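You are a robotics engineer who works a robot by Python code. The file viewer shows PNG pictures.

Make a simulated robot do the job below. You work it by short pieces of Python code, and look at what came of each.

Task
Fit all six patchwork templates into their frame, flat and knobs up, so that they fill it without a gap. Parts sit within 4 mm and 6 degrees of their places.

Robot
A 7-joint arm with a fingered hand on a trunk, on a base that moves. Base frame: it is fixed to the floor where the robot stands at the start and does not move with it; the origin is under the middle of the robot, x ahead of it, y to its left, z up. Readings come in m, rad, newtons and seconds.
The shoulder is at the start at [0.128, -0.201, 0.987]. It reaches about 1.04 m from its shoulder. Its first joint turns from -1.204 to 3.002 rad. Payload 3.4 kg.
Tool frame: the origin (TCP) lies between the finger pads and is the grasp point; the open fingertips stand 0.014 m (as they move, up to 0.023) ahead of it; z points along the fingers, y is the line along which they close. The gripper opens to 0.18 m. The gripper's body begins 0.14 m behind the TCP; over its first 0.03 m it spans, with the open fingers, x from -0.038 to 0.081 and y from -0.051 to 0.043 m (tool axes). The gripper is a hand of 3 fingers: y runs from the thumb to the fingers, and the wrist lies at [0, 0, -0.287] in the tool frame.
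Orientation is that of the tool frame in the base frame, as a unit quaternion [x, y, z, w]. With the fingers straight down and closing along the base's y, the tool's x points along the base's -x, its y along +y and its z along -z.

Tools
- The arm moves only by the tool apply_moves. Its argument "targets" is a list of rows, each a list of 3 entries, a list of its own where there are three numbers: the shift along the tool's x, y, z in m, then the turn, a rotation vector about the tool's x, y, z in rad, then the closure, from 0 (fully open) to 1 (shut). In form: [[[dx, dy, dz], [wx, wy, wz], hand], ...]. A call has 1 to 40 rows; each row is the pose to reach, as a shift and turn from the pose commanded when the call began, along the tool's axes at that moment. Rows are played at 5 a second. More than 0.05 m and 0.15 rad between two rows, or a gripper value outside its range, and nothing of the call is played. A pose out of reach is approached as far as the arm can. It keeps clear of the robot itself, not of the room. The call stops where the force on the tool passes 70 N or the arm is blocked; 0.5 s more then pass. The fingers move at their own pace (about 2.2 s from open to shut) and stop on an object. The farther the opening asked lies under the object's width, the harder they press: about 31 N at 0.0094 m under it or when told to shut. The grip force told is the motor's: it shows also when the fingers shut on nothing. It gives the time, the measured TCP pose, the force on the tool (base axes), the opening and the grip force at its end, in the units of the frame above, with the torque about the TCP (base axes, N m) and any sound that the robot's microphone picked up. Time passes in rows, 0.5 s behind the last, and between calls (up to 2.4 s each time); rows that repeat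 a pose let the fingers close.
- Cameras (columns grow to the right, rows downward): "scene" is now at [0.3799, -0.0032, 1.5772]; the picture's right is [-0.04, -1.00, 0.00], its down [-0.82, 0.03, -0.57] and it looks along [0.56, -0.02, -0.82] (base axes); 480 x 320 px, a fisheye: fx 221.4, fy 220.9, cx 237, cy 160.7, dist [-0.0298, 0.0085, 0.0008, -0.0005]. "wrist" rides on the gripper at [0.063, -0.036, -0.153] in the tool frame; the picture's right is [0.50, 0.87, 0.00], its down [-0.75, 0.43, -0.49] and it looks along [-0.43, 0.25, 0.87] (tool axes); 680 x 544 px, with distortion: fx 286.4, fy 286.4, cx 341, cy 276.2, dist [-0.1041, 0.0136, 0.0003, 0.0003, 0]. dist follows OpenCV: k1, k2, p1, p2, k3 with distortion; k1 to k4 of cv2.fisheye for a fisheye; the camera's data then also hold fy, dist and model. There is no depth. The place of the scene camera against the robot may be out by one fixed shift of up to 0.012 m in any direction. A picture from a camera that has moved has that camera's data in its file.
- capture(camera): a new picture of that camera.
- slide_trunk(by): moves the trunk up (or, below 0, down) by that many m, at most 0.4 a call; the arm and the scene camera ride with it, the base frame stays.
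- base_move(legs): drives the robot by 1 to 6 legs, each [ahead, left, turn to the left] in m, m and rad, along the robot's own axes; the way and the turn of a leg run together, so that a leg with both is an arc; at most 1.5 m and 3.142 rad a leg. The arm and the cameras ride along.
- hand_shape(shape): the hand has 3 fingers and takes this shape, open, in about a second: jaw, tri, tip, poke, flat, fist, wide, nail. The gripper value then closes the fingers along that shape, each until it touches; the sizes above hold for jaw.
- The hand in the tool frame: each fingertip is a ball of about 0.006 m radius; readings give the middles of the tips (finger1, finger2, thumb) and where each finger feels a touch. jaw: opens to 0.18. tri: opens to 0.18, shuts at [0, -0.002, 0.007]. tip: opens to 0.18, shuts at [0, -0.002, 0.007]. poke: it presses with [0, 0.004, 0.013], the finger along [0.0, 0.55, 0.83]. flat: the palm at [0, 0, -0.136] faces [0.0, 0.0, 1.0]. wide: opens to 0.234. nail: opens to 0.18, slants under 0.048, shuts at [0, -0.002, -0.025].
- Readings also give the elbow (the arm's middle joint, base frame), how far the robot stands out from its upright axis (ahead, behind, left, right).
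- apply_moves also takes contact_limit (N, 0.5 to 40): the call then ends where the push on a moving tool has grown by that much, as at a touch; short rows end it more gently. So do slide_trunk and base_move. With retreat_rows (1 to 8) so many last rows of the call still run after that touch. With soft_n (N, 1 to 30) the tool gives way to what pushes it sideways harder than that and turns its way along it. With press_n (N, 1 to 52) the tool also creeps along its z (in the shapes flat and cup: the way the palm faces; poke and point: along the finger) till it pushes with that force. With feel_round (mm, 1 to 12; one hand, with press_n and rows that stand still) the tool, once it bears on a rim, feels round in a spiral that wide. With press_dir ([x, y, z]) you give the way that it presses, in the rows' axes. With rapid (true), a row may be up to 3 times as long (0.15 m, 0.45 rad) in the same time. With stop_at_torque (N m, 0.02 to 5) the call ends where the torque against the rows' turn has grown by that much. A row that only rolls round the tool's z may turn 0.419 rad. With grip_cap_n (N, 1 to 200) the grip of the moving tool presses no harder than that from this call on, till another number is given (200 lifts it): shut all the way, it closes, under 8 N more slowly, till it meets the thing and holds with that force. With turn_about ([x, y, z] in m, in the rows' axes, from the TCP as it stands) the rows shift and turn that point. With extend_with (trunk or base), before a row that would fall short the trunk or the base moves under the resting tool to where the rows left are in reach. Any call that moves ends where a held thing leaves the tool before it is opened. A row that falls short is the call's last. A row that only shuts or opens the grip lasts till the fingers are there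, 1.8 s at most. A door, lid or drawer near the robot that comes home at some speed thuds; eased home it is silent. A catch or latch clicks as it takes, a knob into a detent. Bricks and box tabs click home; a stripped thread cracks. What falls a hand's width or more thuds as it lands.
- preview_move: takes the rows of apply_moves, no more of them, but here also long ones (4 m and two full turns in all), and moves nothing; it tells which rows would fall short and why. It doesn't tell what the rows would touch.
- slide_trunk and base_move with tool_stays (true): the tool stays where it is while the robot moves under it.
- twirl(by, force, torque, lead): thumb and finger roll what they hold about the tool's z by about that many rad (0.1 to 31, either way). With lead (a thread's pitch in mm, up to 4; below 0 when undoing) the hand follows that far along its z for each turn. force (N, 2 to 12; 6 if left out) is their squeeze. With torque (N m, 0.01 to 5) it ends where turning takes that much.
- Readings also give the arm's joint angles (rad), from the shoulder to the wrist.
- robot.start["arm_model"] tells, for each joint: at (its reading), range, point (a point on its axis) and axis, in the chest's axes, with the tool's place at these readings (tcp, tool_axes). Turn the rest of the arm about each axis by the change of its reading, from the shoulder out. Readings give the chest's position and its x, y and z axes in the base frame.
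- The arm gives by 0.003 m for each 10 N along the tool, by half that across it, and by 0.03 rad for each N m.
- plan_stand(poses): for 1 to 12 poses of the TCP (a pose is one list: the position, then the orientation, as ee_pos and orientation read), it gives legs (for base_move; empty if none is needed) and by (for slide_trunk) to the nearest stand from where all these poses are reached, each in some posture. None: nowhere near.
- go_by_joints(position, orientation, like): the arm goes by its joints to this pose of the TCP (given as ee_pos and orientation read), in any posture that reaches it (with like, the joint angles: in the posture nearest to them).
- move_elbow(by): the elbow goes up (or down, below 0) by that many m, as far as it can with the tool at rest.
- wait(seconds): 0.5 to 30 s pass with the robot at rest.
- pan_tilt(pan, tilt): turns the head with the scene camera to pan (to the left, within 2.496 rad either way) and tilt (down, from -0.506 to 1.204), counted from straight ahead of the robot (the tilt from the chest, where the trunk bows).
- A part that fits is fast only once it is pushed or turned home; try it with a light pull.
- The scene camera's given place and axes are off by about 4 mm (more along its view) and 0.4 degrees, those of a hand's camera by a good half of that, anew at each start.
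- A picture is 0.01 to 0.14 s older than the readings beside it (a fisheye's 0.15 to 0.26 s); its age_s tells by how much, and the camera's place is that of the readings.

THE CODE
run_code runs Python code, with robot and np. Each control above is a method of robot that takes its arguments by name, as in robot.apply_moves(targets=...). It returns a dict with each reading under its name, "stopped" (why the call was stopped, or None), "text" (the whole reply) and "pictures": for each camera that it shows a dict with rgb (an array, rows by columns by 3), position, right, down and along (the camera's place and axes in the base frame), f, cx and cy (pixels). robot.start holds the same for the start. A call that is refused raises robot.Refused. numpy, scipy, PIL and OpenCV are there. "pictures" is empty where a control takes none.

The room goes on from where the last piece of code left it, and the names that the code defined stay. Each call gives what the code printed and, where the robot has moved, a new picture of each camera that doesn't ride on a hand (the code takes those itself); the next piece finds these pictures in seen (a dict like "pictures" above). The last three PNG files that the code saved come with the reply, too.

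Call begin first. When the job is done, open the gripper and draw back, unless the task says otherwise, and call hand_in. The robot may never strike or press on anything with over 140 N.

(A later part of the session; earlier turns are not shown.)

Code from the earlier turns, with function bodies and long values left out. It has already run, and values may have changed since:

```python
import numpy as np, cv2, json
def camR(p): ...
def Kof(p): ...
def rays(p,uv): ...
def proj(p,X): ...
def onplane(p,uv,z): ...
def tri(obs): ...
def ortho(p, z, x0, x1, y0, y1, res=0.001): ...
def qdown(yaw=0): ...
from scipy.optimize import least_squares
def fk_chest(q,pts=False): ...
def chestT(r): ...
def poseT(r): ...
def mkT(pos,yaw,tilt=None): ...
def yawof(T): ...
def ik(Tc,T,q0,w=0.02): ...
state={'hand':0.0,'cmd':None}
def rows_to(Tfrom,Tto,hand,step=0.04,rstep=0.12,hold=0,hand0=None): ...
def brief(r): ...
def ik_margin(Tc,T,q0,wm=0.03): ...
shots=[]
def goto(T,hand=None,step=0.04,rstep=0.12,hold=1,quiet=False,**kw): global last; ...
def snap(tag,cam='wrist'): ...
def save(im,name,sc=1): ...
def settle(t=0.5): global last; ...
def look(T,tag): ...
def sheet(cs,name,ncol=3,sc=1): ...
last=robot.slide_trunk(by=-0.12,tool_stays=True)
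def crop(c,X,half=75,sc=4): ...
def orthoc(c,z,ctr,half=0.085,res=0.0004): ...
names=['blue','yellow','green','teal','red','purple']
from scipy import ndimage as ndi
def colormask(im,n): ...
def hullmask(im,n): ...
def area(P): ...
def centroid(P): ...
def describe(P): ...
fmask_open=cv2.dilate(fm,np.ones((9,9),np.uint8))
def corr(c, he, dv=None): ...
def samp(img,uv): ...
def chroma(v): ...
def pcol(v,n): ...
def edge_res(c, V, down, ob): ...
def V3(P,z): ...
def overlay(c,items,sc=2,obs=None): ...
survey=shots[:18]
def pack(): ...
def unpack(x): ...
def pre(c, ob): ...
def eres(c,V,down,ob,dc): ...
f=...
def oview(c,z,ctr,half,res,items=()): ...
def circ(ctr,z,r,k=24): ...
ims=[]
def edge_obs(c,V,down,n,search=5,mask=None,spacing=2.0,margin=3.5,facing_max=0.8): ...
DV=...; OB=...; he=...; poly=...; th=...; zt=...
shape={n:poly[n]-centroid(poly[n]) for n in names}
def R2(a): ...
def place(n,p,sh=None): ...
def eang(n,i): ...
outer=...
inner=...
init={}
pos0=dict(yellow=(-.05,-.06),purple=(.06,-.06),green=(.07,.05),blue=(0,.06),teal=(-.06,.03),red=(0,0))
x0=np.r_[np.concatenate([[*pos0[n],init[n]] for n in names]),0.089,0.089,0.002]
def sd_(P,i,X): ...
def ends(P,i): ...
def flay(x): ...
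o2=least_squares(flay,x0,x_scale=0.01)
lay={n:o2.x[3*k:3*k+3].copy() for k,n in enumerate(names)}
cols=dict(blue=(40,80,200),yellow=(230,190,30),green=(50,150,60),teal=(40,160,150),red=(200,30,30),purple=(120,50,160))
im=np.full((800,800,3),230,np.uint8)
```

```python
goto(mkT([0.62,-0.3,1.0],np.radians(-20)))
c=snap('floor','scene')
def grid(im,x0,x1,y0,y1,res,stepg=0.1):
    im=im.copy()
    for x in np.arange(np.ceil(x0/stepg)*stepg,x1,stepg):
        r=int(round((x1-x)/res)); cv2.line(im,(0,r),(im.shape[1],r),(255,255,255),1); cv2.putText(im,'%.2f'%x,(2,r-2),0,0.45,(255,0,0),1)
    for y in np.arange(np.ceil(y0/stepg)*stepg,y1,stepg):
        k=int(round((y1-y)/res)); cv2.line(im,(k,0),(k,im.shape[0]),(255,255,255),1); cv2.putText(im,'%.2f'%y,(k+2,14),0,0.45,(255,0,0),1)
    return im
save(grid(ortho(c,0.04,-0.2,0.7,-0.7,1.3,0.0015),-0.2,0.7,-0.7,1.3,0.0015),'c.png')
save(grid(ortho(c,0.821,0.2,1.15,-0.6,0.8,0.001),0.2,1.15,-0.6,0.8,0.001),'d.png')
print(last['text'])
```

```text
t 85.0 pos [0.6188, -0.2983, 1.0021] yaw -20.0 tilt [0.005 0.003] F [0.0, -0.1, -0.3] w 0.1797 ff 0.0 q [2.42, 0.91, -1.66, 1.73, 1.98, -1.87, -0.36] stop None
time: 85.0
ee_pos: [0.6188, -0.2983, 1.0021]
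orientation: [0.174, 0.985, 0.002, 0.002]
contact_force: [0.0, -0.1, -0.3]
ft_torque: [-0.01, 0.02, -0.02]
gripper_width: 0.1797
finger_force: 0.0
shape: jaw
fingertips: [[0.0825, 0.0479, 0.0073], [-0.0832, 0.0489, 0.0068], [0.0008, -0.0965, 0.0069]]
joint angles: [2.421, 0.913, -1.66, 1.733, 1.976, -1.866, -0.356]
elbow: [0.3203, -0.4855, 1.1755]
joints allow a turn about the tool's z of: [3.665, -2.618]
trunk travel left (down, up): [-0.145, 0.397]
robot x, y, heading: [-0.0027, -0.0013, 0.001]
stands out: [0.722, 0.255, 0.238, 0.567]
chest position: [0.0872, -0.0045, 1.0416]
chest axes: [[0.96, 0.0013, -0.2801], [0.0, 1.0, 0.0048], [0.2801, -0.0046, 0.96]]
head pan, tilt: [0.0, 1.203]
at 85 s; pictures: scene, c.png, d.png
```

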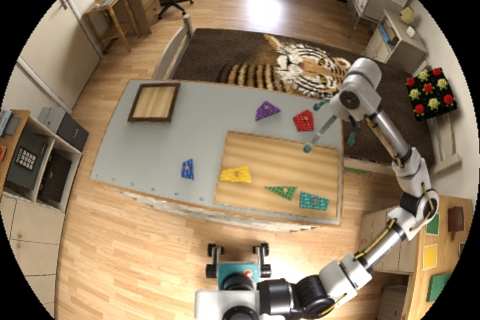

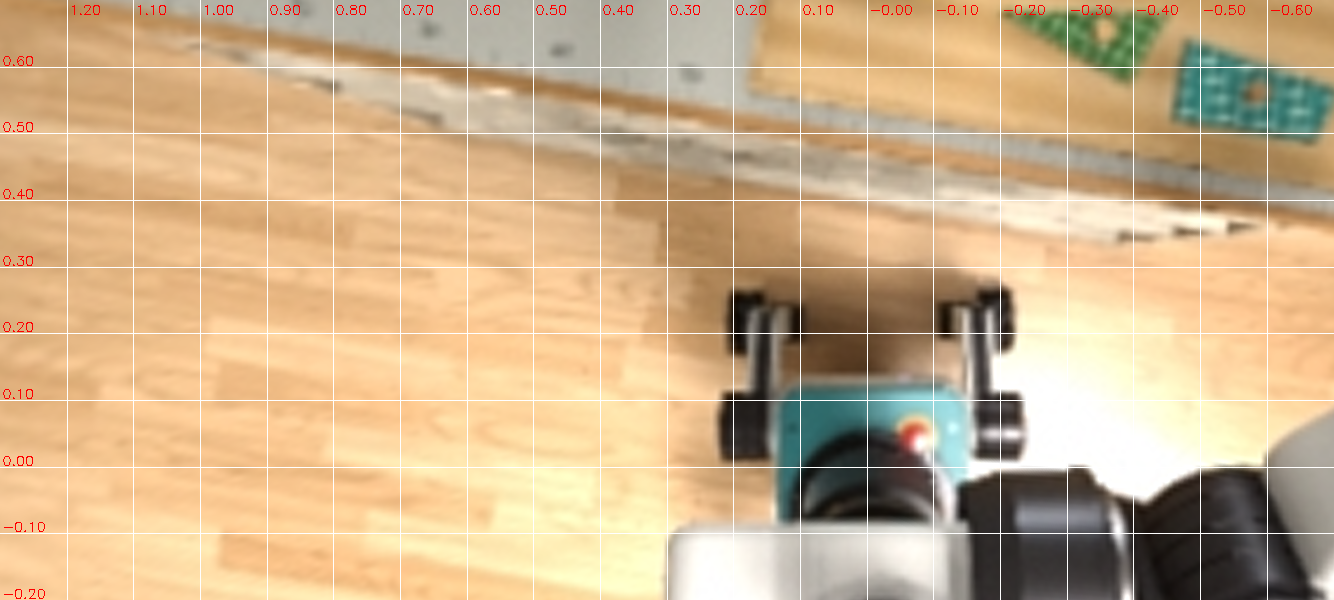

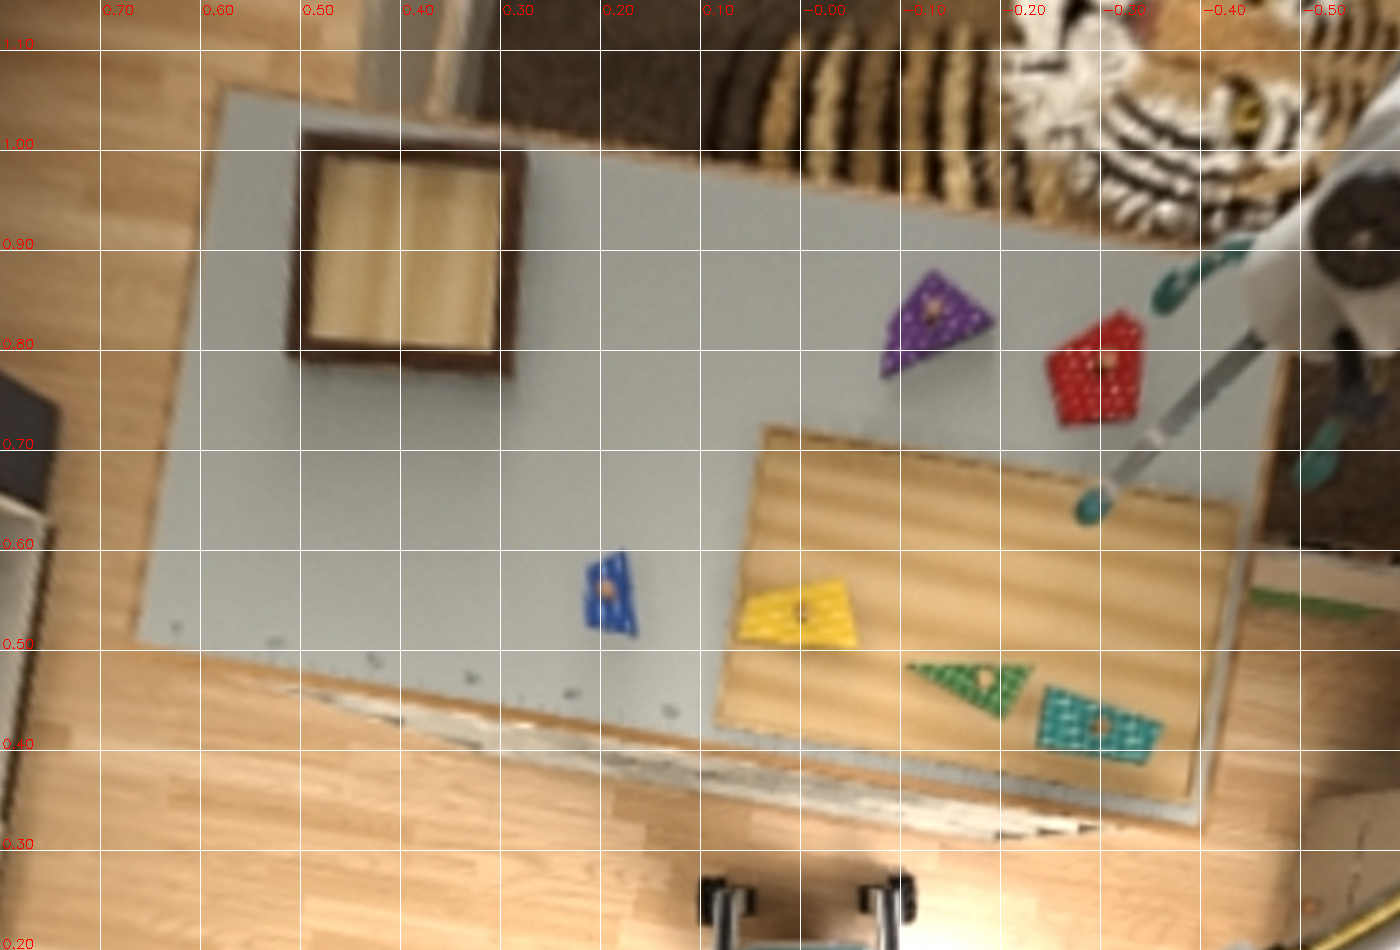

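```python
def hand(v,n=1,**kw):
    global last
    state['hand']=v
    last=robot.apply_moves(targets=[[[0,0,0],[0,0,0],v]]*n,**kw); return last
ims=[]
for shp in ('tri','tip','jaw'):
    last=robot.hand_shape(shape=shp); state['hand']=0
    for v in (0.7,0.8,0.88,0.93):
        hand(v,3); print(shp,v,last['gripper_width'],last['fingertips'],last['finger_force'])
        if v in(0.8,0.93): ims.append(snap('hand')['rgb'])
sheet([ims[i] for i in (0,2,4,1,3,5)],'c.png',3,0.9)
```

```text
tri 0.7 0.0543 [[0.0287, 0.0178, 0.0072], [-0.028, 0.016, 0.0073], [0.0, -0.0344, 0.0072]] 0.0
tri 0.8 0.0347 [[0.0205, 0.013, 0.0084], [-0.0201, 0.0121, 0.0063], [0.0, -0.0248, 0.0076]] 0.0
tri 0.88 0.0226 [[0.0148, 0.0076, 0.0066], [-0.0148, 0.009, 0.0069], [-0.0001, -0.0167, 0.0069]] 0.1
tri 0.93 0.0132 [[0.0109, 0.0061, 0.007], [-0.0109, 0.006, 0.0076], [0.0002, -0.0119, 0.0068]] 0.1
tip 0.7 0.0527 [[0.0292, 0.0163, 0.0069], [-0.0288, 0.0171, 0.0083], [-0.0005, -0.0346, 0.0075]] 0.1
tip 0.8 0.0358 [[0.0211, 0.0123, 0.0068], [-0.0216, 0.0117, 0.0067], [-0.0003, -0.0237, 0.0068]] 0.1
tip 0.88 0.0219 [[0.0145, 0.009, 0.0068], [-0.015, 0.0082, 0.0077], [0.0002, -0.0171, 0.0068]] 0.0
tip 0.93 0.0124 [[0.0115, 0.0062, 0.007], [-0.0106, 0.006, 0.0072], [0.0, -0.0121, 0.0066]] 0.1
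jaw 0.7 0.0528 [[0.0293, 0.0176, 0.0067], [-0.0299, 0.0159, 0.0074], [-0.0002, -0.0324, 0.0069]] 0.0
jaw 0.8 0.0354 [[0.0209, 0.0112, 0.0087], [-0.0207, 0.0116, 0.0072], [-0.0002, -0.0241, 0.0075]] 0.1
jaw 0.88 0.0207 [[0.0153, 0.0089, 0.0069], [-0.0156, 0.0093, 0.0074], [-0.0005, -0.0172, 0.0079]] 0.1
jaw 0.93 0.0131 [[0.011, 0.0062, 0.0064], [-0.0106, 0.0064, 0.0074], [-0.0004, -0.0128, 0.0066]] 0.1
at 107 s; pictures: scene, c.png
```

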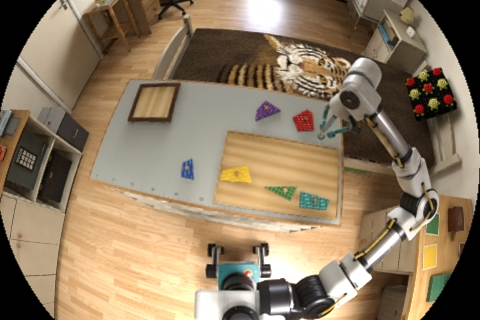

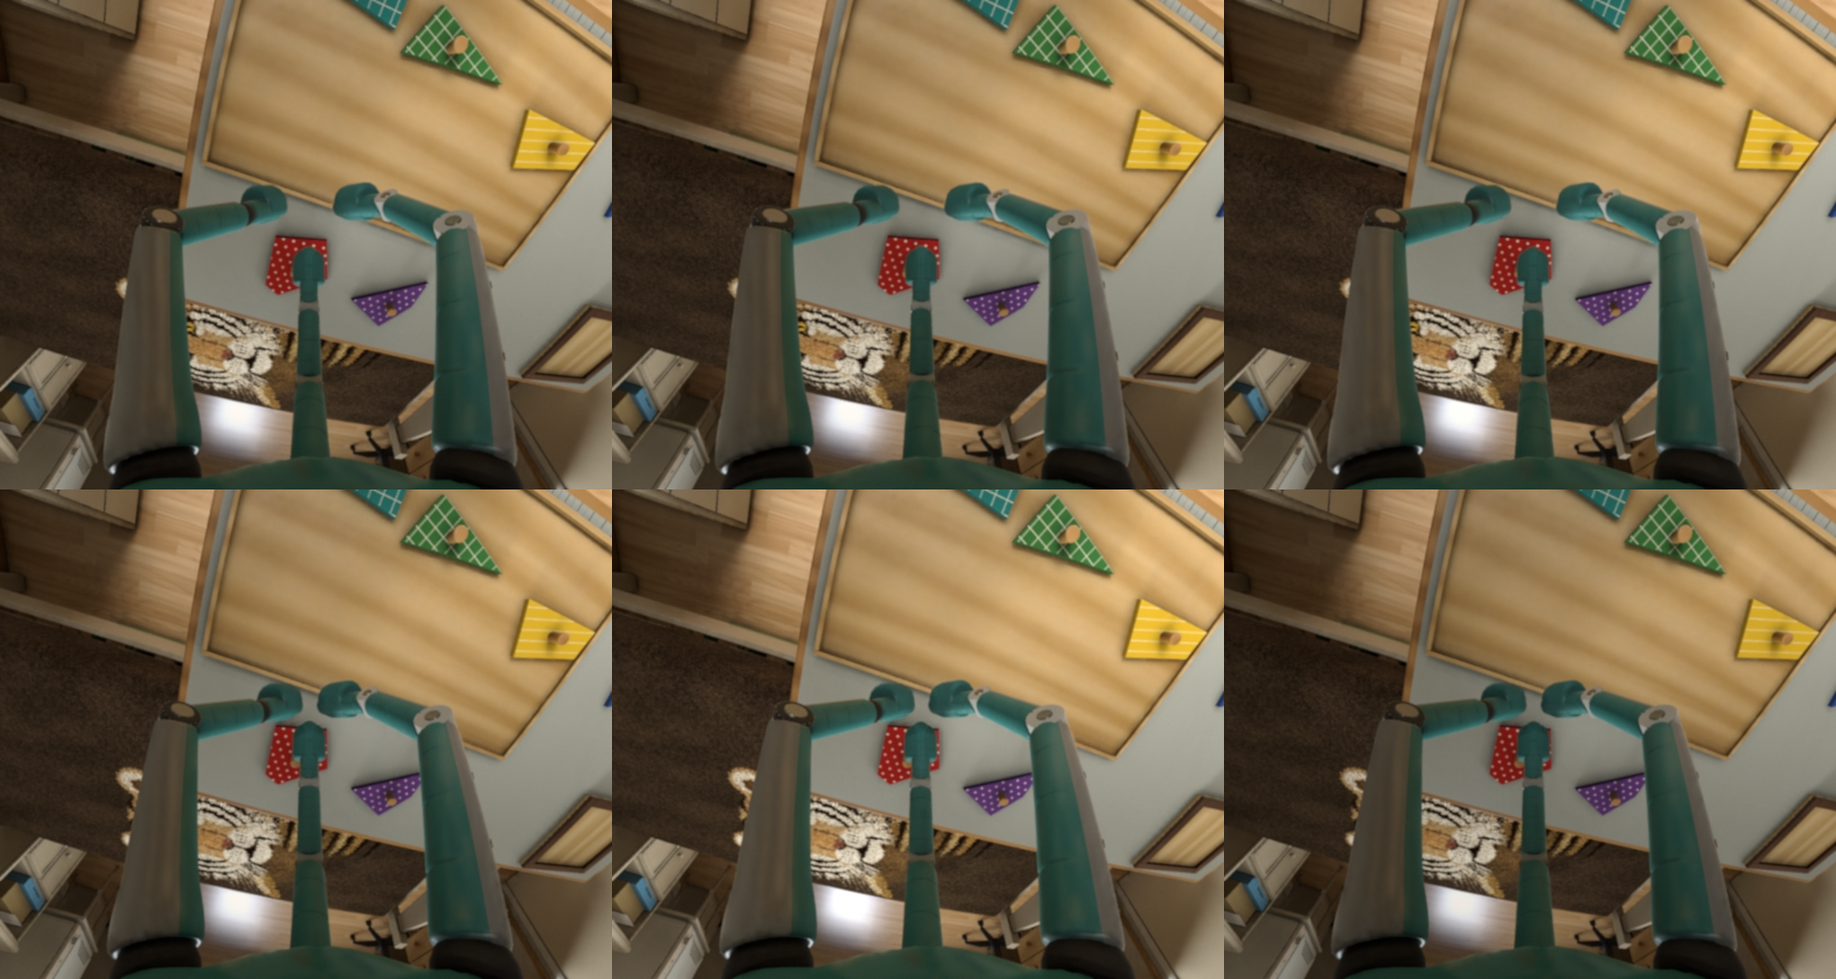

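```python
hand(0.0,2)
goto(mkT([0.58,-0.18,1.0],np.radians(0)))
TH=np.radians(-9.1)
def basepose(): return np.array(last['robot x, y, heading'])
def stand(u,v,h=TH): 
    return np.r_[R2(TH)@np.array([u,v]),h]
def drive(goal,**kw):
    global last
    b=basepose(); legs=[]
    dh=goal[2]-b[2]
    if abs(dh)>0.02: legs.append([0,0,float(dh)]); h=goal[2]
    else: h=b[2]
    d=R2(-h)@(goal[:2]-b[:2]); legs.append([float(d[0]),float(d[1]),0.0])
    last=robot.base_move(legs=legs,**kw); brief(last); b=basepose(); print('base',b,'u,v',np.round(R2(-TH)@b[:2],3))
drive(stand(0.02,0.66))
print(last['text'])
c=snap('floor','scene')
save(grid(ortho(c,0.04,-0.1,0.8,-0.3,1.5,0.0015),-0.1,0.8,-0.3,1.5,0.0015),'c.png')
```

```text
t 110.3 pos [0.58, -0.181, 0.9981] yaw -0.2 tilt [-0.004 -0.002] F [0.1, -0.2, 0.4] w 0.1799 ff 0.2 q [2.43, 0.79, -1.6, 1.89, 2.08, -1.8, -0.41] stop None
t 115.1 pos [0.6716, 0.3765, 0.9992] yaw -9.4 tilt [-0.004 -0.002] F [-0.1, 0.0, -0.1] w 0.1799 ff 0.0 q [2.43, 0.78, -1.6, 1.89, 2.08, -1.8, -0.41] stop None
base [ 0.1255  0.6467 -0.164 ] u,v [0.022 0.658]
time: 115.1
ee_pos: [0.6716, 0.3765, 0.9992]
orientation: [0.082, 0.997, -0.001, -0.002]
contact_force: [-0.1, 0.0, -0.1]
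ft_torque: [0.01, 0.02, -0.01]
gripper_width: 0.1799
finger_force: 0.0
shape: jaw
fingertips: [[0.0828, 0.0478, 0.0081], [-0.0838, 0.0489, 0.0075], [0.0003, -0.0974, 0.0068]]
joint angles: [2.433, 0.784, -1.599, 1.887, 2.084, -1.801, -0.41]
elbow: [0.4018, 0.1464, 1.1925]
trunk travel left (down, up): [-0.145, 0.397]
robot x, y, heading: [0.1255, 0.6467, -0.164]
stands out: [0.673, 0.285, 0.264, 0.524]
chest position: [0.2137, 0.6287, 1.038]
chest axes: [[0.9463, -0.1526, -0.2851], [0.1602, 0.9871, 0.0034], [0.2809, -0.0488, 0.9585]]
head pan, tilt: [0.0, 1.203]
at 115 s; pictures: scene, c.png
```

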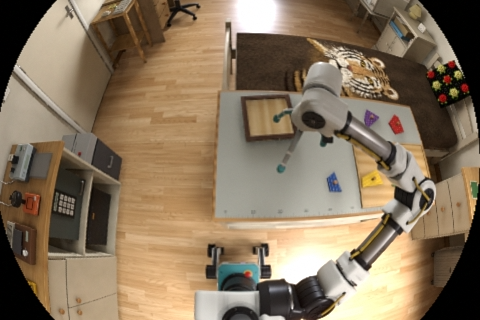

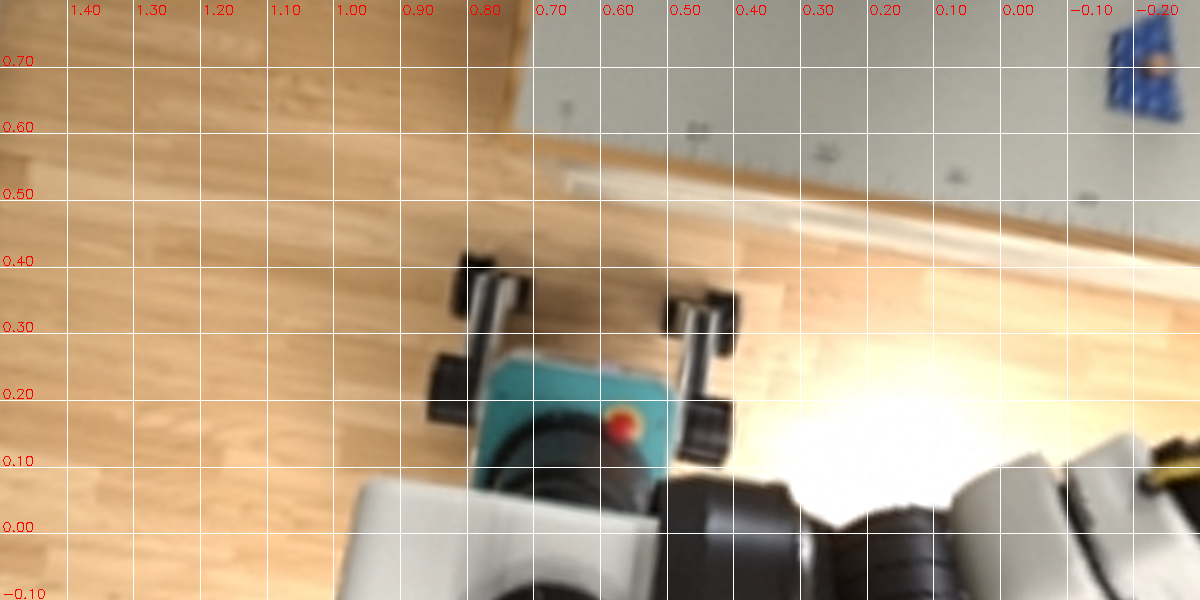

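```python
drive(stand(0.072,0.66,basepose()[2]))
fshots=[]
for (x,y,z,yw) in [(0.85,0.39,0.93,-10),(0.88,0.42,0.93,70),(0.89,0.36,0.93,-100),(0.90,0.39,0.90,-170+30),(0.87,0.39,0.90,20)]:
    Tt=mkT([x,y,z],np.radians(yw))
    rows=rows_to(poseT(last),Tt,0)
    pv=robot.preview_move(targets=rows)['text']
    if 'would fall short' in pv: print(yw,pv); continue
    fshots.append(look(Tt,'frame'))
sheet(fshots,'c.png',3,0.9)
```

```text
t 117.0 pos [0.7209, 0.3703, 0.9987] yaw -9.4 tilt [-0.004 -0.002] F [0.0, -1.1, -0.9] w 0.1799 ff 0.0 q [2.43, 0.78, -1.6, 1.89, 2.08, -1.8, -0.41] stop None
base [ 0.1803  0.6391 -0.159 ] u,v [0.077 0.66 ]
t 119.2 pos [0.8492, 0.3886, 0.9306] yaw -10.1 tilt [0.    0.002] F [-0.1, -0.6, -0.1] w 0.1799 ff 0.0 q [2.22, 0.55, -1.64, 1.52, 1.88, -1.71, -0.58] stop None
t 122.7 pos [0.8801, 0.4214, 0.9288] yaw 70.0 tilt [-0.001  0.002] F [-0.2, -0.5, 0.0] w 0.1799 ff 0.2 q [2.14, 0.43, -1.54, 1.38, 1.8, -1.77, -1.97] stop None
t 128.9 pos [0.8908, 0.3592, 0.9291] yaw -100.0 tilt [-0.001  0.002] F [-0.1, 0.1, -1.0] w 0.1799 ff 0.0 q [2.25, 0.47, -1.77, 1.3, 1.92, -1.66, 0.82] stop None
t 131.6 pos [0.9007, 0.3885, 0.9008] yaw -139.8 tilt [-0.003 -0.003] F [0.4, -0.5, -0.1] w 0.1799 ff 0.0 q [2.32, 0.41, -1.89, 1.31, 2.0, -1.57, 1.54] stop None
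t 137.4 pos [0.8698, 0.3918, 0.9001] yaw 19.7 tilt [-0.001  0.004] F [0.0, 0.9, 0.2] w 0.1799 ff 0.1 q [2.19, 0.52, -1.63, 1.48, 1.84, -1.7, -1.11] stop None
at 137 s; pictures: scene, c.png
```

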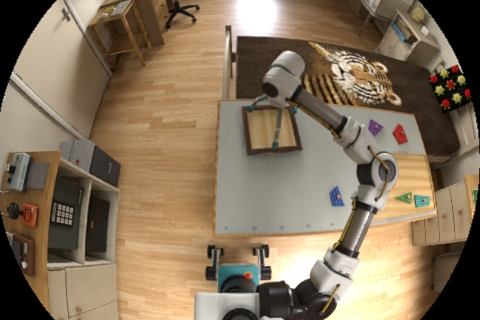

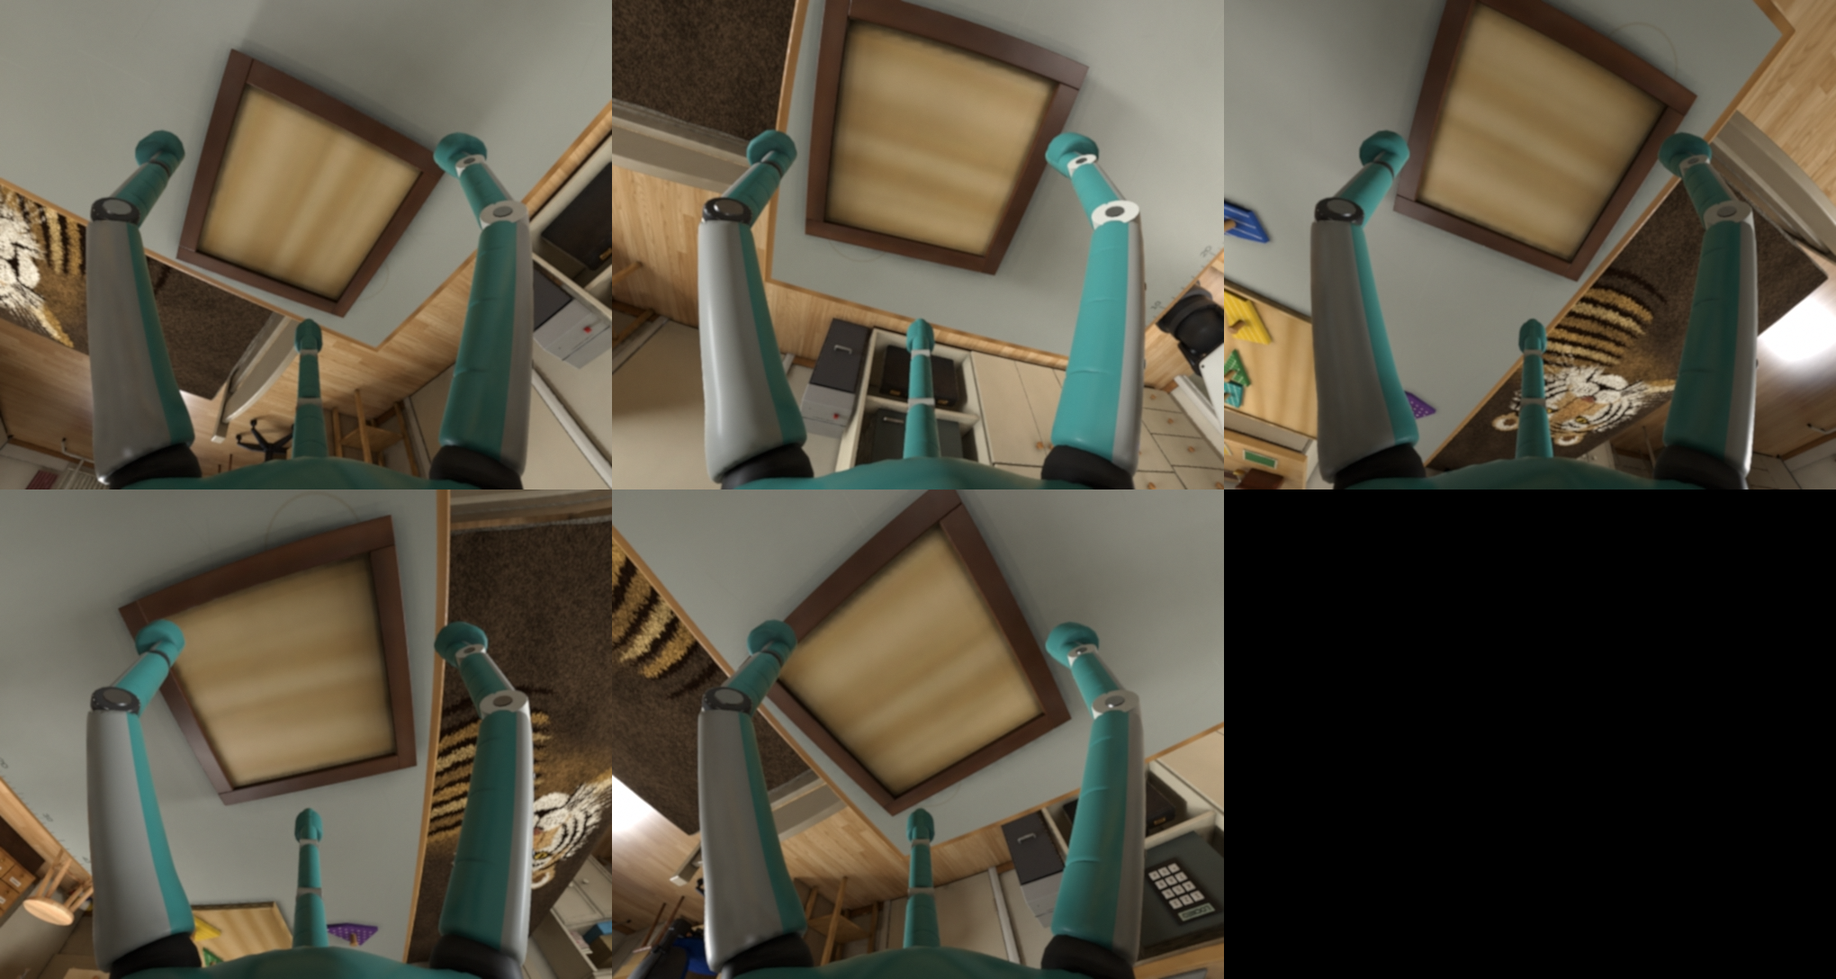

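```python
for (x,y,z,yw) in [(0.77,0.41,0.90,-30),(0.88,0.28,0.90,55),(0.88,0.52,0.90,-125)]:
    Tt=mkT([x,y,z],np.radians(yw))
    rows=rows_to(poseT(last),Tt,0)
    pv=robot.preview_move(targets=rows)['text']
    if 'would fall short' in pv: print(yw,pv); continue
    fshots.append(look(Tt,'frame'))
sheet(fshots[5:],'c.png',3,0.9)
sheet([orthoc(corr(fshots[i],he),0.833,(0.885,0.39),0.14,0.0003) for i in (1,5)],'d.png',2)
```

```text
t 140.2 pos [0.7696, 0.4096, 0.9001] yaw -30.0 tilt [ 0.003 -0.005] F [-0.3, 0.1, -0.2] w 0.1799 ff 0.0 q [2.27, 0.69, -1.67, 1.89, 1.91, -1.63, -0.01] stop None
t 144.0 pos [0.8802, 0.2784, 0.8992] yaw 54.9 tilt [0.002 0.001] F [0.2, 0.6, 0.4] w 0.1799 ff 0.0 q [2.13, 0.63, -1.59, 1.35, 1.75, -1.75, -1.95] stop None
t 150.7 pos [0.8792, 0.5215, 0.9001] yaw -124.8 tilt [ 0.001 -0.002] F [-0.4, -0.8, -0.4] w 0.1799 ff 0.1 q [2.31, 0.26, -1.81, 1.39, 2.01, -1.54, 1.52] stop None
at 151 s; pictures: scene, c.png, d.png
```

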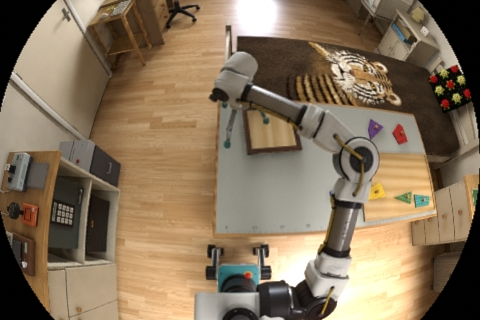

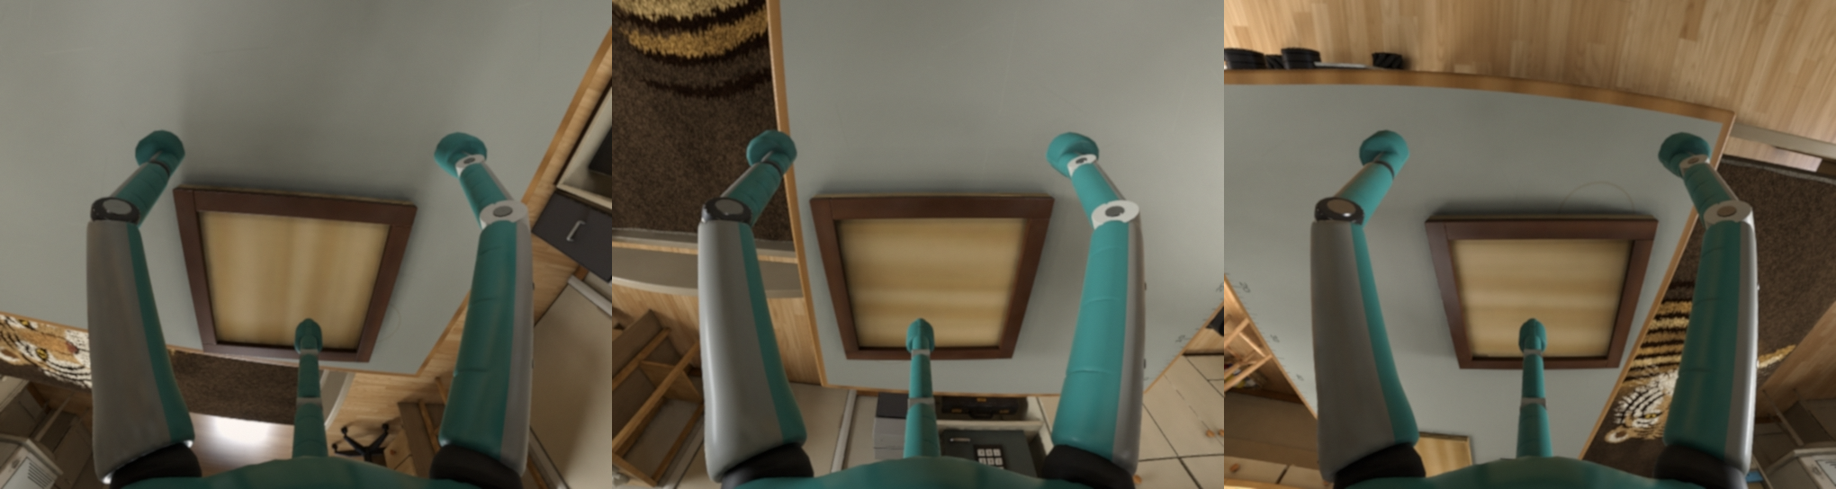

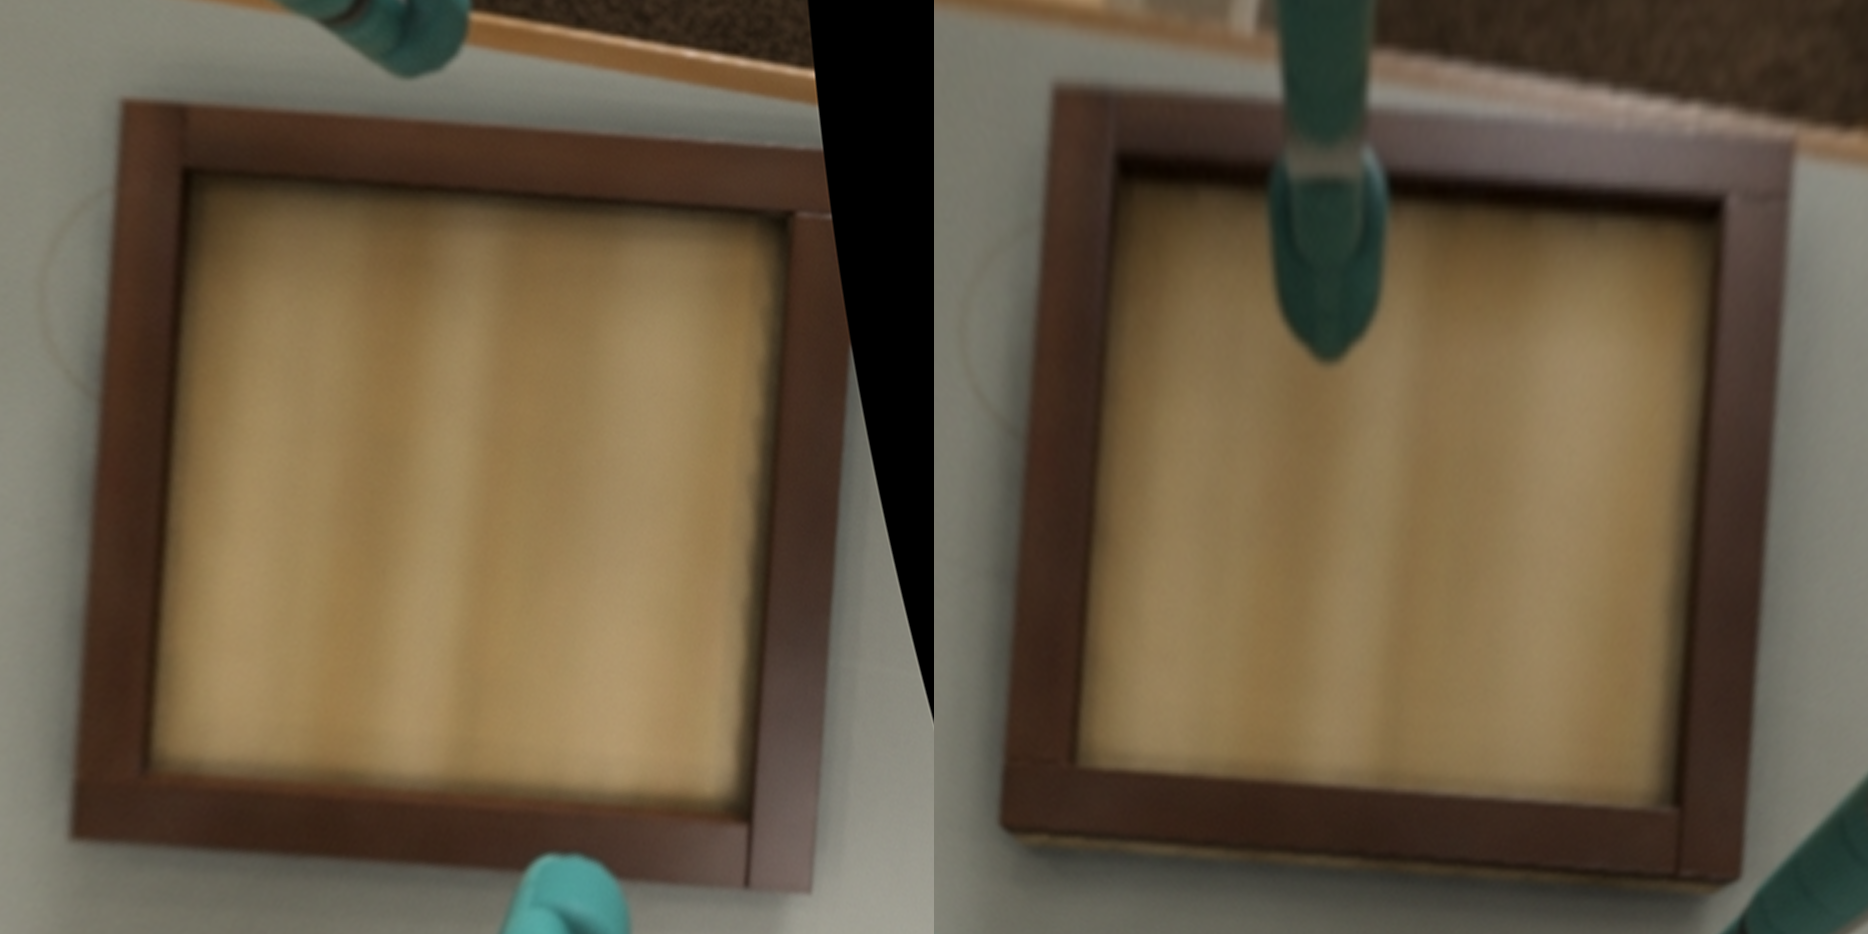

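```python
def rect(hx,hy): return np.array([[-hx,-hy],[hx,-hy],[hx,hy],[-hx,hy]])
def step_obs(c,V,i,sign,search,mask,feat,spacing=2.5,margin=5,ming=2.0):
    """subpixel step along edge i of V; profile runs from the polygon's inside outward; sign=+1: feat rises outward"""
    img=c['rgb'].astype(np.float32); A,B=V[i],V[(i+1)%len(V)]
    t=(B-A)/np.linalg.norm(B-A); out3=np.array([t[1],-t[0],0])
    n=int(np.linalg.norm(B-A)/0.0016); m_=margin*0.0008/np.linalg.norm(B-A)
    X=A+np.linspace(m_,1-m_,n)[:,None]*(B-A); U=proj(c,X); tg=proj(c,X+t*0.001)-U
    tg/=np.maximum(np.linalg.norm(tg,axis=1)[:,None],1e-9); nr=np.c_[tg[:,1],-tg[:,0]]
    nr*=np.sign(((proj(c,X+out3*0.001)-U)*nr).sum(1))[:,None]
    off=np.arange(-search-2,search+2.01,0.25); G=U[:,None,:]+off[None,:,None]*nr[:,None,:]
    ok=(G[...,0].min(1)>2)&(G[...,0].max(1)<677)&(G[...,1].min(1)>2)&(G[...,1].max(1)<541)
    if mask is not None: ok&=samp(mask[...,None].astype(np.float32),G)[...,0].max(1)<0.5
    if not ok.any(): return np.zeros((0,5))
    Pf=sum(samp(img,G+k*tg[:,None,:]) for k in(-1,0,1))/3
    g=sign*ndi.gaussian_filter1d(feat(Pf),2.5,axis=1,order=1)*4; out=[]
    for j in np.where(ok)[0]:
        e=8+np.argmax(g[j,8:-8])
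        if e==8 or e==len(off)-9 or g[j,e]<ming: continue
        a,b,d=g[j,e-1:e+2]; pos=off[e]+0.25*0.5*(a-d)/(a-2*b+d)
        out.append((i,0,*(U[j]+nr[j]*pos),g[j,e]))
    return np.array(out).reshape(-1,5)
lum=lambda P:P[...,1]
def facing(c,V,i,depth):
    # signed width (m, in the top plane) of the wall seen outside edge i
    A,B=V[i],V[(i+1)%len(V)]; t=(B-A)/np.linalg.norm(B-A); o=np.array([t[1],-t[0],0])
    return ((c['position']-A)@o)*depth/(c['position'][2]-A[2]+depth)
FR=dict(p=np.array([0.877,0.394,np.radians(-4.1)]),o=np.array([0.1105,0.1105]),i=np.array([0.0905,0.0905]),z=0.834)
def frV(F,which,dz=0): return V3(rect(*F[which])@R2(F['p'][2]).T+F['p'][:2],F['z']+dz)
DF=np.zeros((len(fshots),6))
for it,(search,fs) in enumerate([(8,2),(4,1),(2,0.3),(2,0.3)]):
    OF=[]
    for k,c in enumerate(fshots):
        cc=corr(c,he,DF[k])
        for e in range(4):
            V=frV(FR,'o')
            if facing(cc,V,e,0.012)<0:
                ob=step_obs(cc,V,e,1,search,fmask_open,lum,ming=6)
                if len(ob)>5: OF.append((k,'o',ob,pre(c,ob)))
            V=frV(FR,'i')
            if it>0 and facing(cc,V,e,0.006)>0.001:
                ob=step_obs(cc,V,e,-1,search,fmask_open,lum,ming=4)
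                if len(ob)>5: OF.append((k,'i',ob,pre(c,ob)))
    def unF(x): return dict(p=x[:3],o=x[3:5],i=x[5:7],z=x[7]),x[8:].reshape(-1,6)
    def ff(x,raw=False):
        F,D=unF(x); r=[eres(corr(fshots[k],he,D[k]),frV(F,w),np.zeros(3),ob,dc) for k,w,ob,dc in OF]
        if raw: return r
        r=np.concatenate(r); r=fs*np.sign(r)*np.sqrt(np.log1p((r/fs)**2))
        return np.r_[r,(D[:,:3]/0.001).ravel()*0.7,(D[:,3:]/0.002).ravel()*0.7,(F['i']-0.0905)*10]
    o=least_squares(ff,np.r_[FR['p'],FR['o'],FR['i'],FR['z'],DF.ravel()],x_scale=0.001,max_nfev=20)
    FR,DF=unF(o.x); print(it,{k:np.round(v,4) for k,v in FR.items()},np.round(DF.std(0),4))
for (k,w,ob,dc),r_ in zip(OF,ff(o.x,True)): print(k,w,int(ob[0,0]),len(ob),round(float(np.median(r_)),2),round(float(np.std(r_)),2),end=' | ')
sheet([oview(corr(fshots[i],he,DF[i]),FR['z'],FR['p'][:2],0.125,0.0003,[(frV(FR,'o')[:,:2],(255,255,255)),(frV(FR,'i')[:,:2],(0,255,255))]) for i in (5,3)],'d.png',2)
```

```text
0 {'p': array([ 0.8772,  0.3902, -0.0723]), 'o': array([0.1094, 0.1096]), 'i': array([0.0905, 0.0905]), 'z': np.float64(0.8374)} [0.0007 0.0005 0.0006 0.001  0.0009 0.001 ]
1 {'p': array([ 0.8771,  0.3901, -0.0722]), 'o': array([0.1093, 0.1096]), 'i': array([0.0906, 0.0903]), 'z': np.float64(0.8375)} [0.0007 0.0006 0.0006 0.0014 0.0009 0.0012]
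2 {'p': array([ 0.8771,  0.3901, -0.0722]), 'o': array([0.1094, 0.1096]), 'i': array([0.0906, 0.0903]), 'z': np.float64(0.8375)} [0.0006 0.0006 0.0005 0.0013 0.0006 0.0012]
3 {'p': array([ 0.8771,  0.3901, -0.0722]), 'o': array([0.1094, 0.1096]), 'i': array([0.0906, 0.0903]), 'z': np.float64(0.8375)} [0.0006 0.0006 0.0005 0.0013 0.0006 0.0012]
0 o 0 136 -0.04 0.07 | 0 o 1 128 0.05 0.11 | 0 o 2 128 -0.04 0.06 | 0 o 3 113 0.05 0.19 | 1 o 0 92 0.05 0.23 | 1 o 1 129 -0.03 0.12 | 1 o 2 136 0.03 0.09 | 1 o 3 107 -0.1 0.2 | 2 o 0 136 0.04 0.16 | 2 o 1 107 -0.11 0.2 | 2 o 2 56 0.12 0.09 | 2 o 3 69 -0.13 0.14 | 3 o 0 136 -0.02 0.07 | 3 o 1 136 0.05 0.21 | 3 o 2 36 -0.07 0.11 | 3 o 3 54 0.1 0.31 | 4 o 0 81 -0.07 0.06 | 4 o 1 112 0.07 0.07 | 4 o 2 111 -0.06 0.08 | 4 o 3 113 0.11 0.18 | 5 o 0 133 -0.0 0.07 | 5 o 1 96 -0.0 0.2 | 5 o 2 136 -0.01 0.08 | 5 i 3 112 -0.0 0.15 | 6 i 0 107 0.03 0.11 | 6 o 1 136 0.0 0.05 | 6 o 2 98 0.0 0.06 | 6 o 3 136 -0.01 0.09 | 7 o 0 96 0.0 0.05 | 7 o 1 136 -0.01 0.08 | 7 i 2 101 0.01 0.09 | 7 o 3 136 -0.02 0.19 |
at 151 s; pictures: d.png
```

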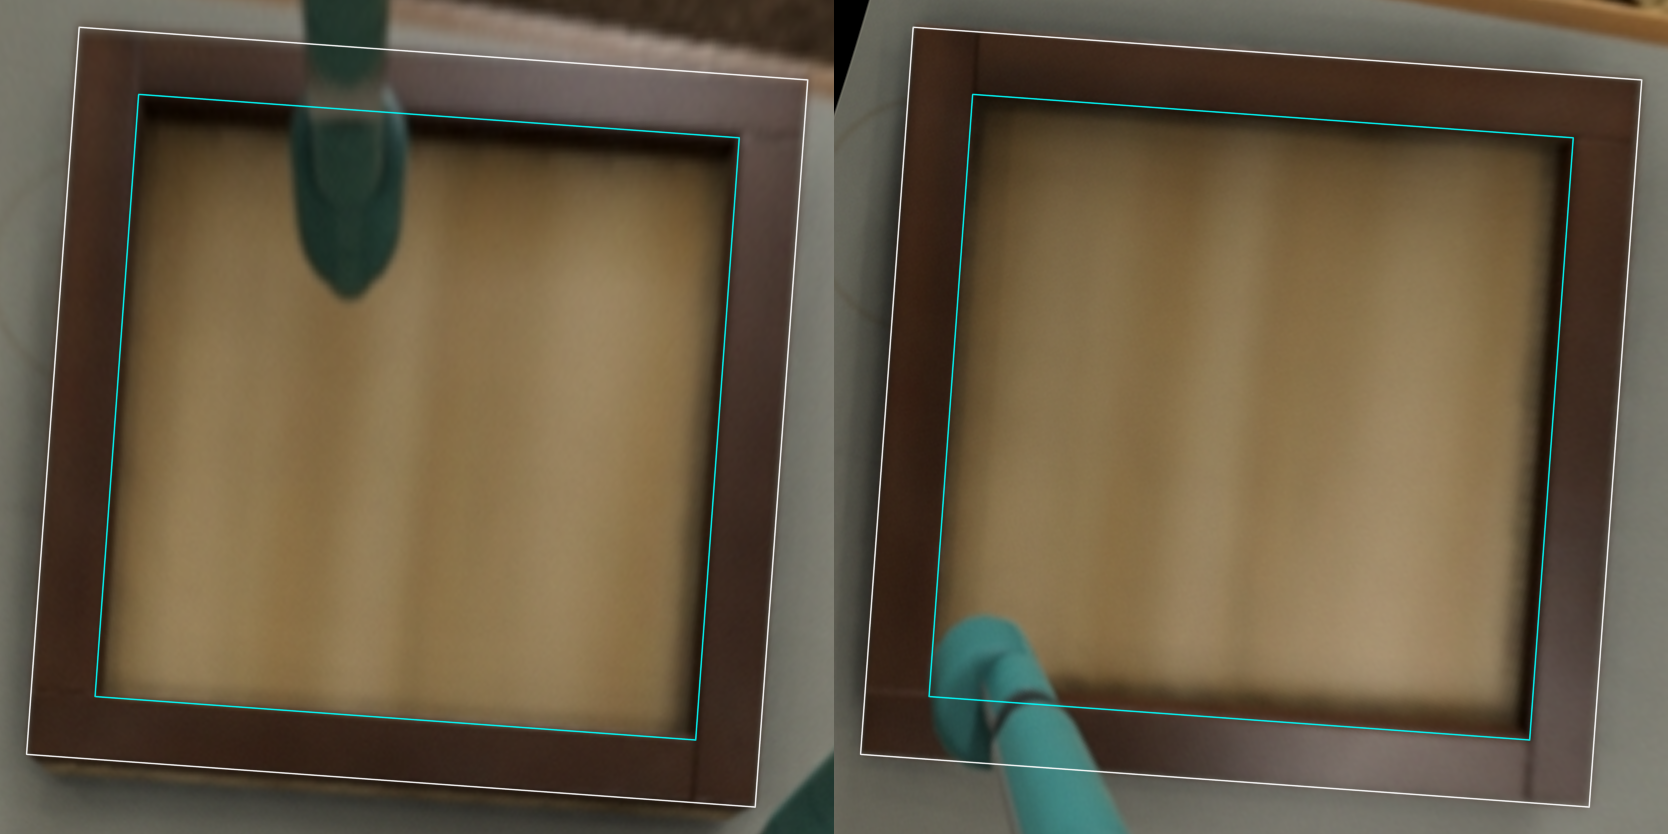

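```python
wrap=lambda a:(a+np.pi)%(2*np.pi)-np.pi
for k in range(4):
    a=FR['p'][2]+k*np.pi/2; out=[]
    for n in names:
        d=-R2(a)@lay[n][:2]; az=np.arctan2(d[1],d[0]); yp=wrap(az-np.radians(210)+np.radians(50))-np.radians(50)
        rot=wrap(lay[n][2]+a); yk=wrap(yp-rot+np.radians(50))-np.radians(50)
        out.append('%s rot %.0f place %.0f pick %.0f'%(n,np.degrees(rot),np.degrees(yp),np.degrees(yk)))
    print(k,' | '.join(out))
hc=[c for c in shots if c['tag']=='hand'][-1]
im=cv2.resize(hc['rgb'],None,fx=2,fy=2,interpolation=cv2.INTER_CUBIC)
for x in range(0,680,50): cv2.line(im,(2*x,0),(2*x,1087),(255,255,255),1); cv2.putText(im,str(x),(2*x+2,12),0,0.45,(255,0,0),1)
for y in range(0,544,50): cv2.line(im,(0,2*y),(1359,2*y),(255,255,255),1); cv2.putText(im,str(y),(2,2*y-2),0,0.45,(255,0,0),1)
save(im,'c.png')
```

```text
0 blue rot -1 place 54 pick 55 | yellow rot -106 place -159 pick -53 | green rot -155 place 3 pick -202 | teal rot 5 place 116 pick 111 | red rot 64 place -13 pick -77 | purple rot -56 place -74 pick -18
1 blue rot 89 place -216 pick 55 | yellow rot -16 place -69 pick -53 | green rot -65 place 93 pick -202 | teal rot 95 place -154 pick 111 | red rot 154 place 77 pick -77 | purple rot 34 place 16 pick -18
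2 blue rot 179 place -126 pick 55 | yellow rot 74 place 21 pick -53 | green rot 25 place -177 pick -202 | teal rot -175 place -64 pick 111 | red rot -116 place -193 pick -77 | purple rot 124 place 106 pick -18
3 blue rot -91 place -36 pick 55 | yellow rot 164 place 111 pick -53 | green rot 115 place -87 pick -202 | teal rot -85 place 26 pick 111 | red rot -26 place -103 pick -77 | purple rot -146 place -164 pick -18
at 151 s; pictures: c.png
```

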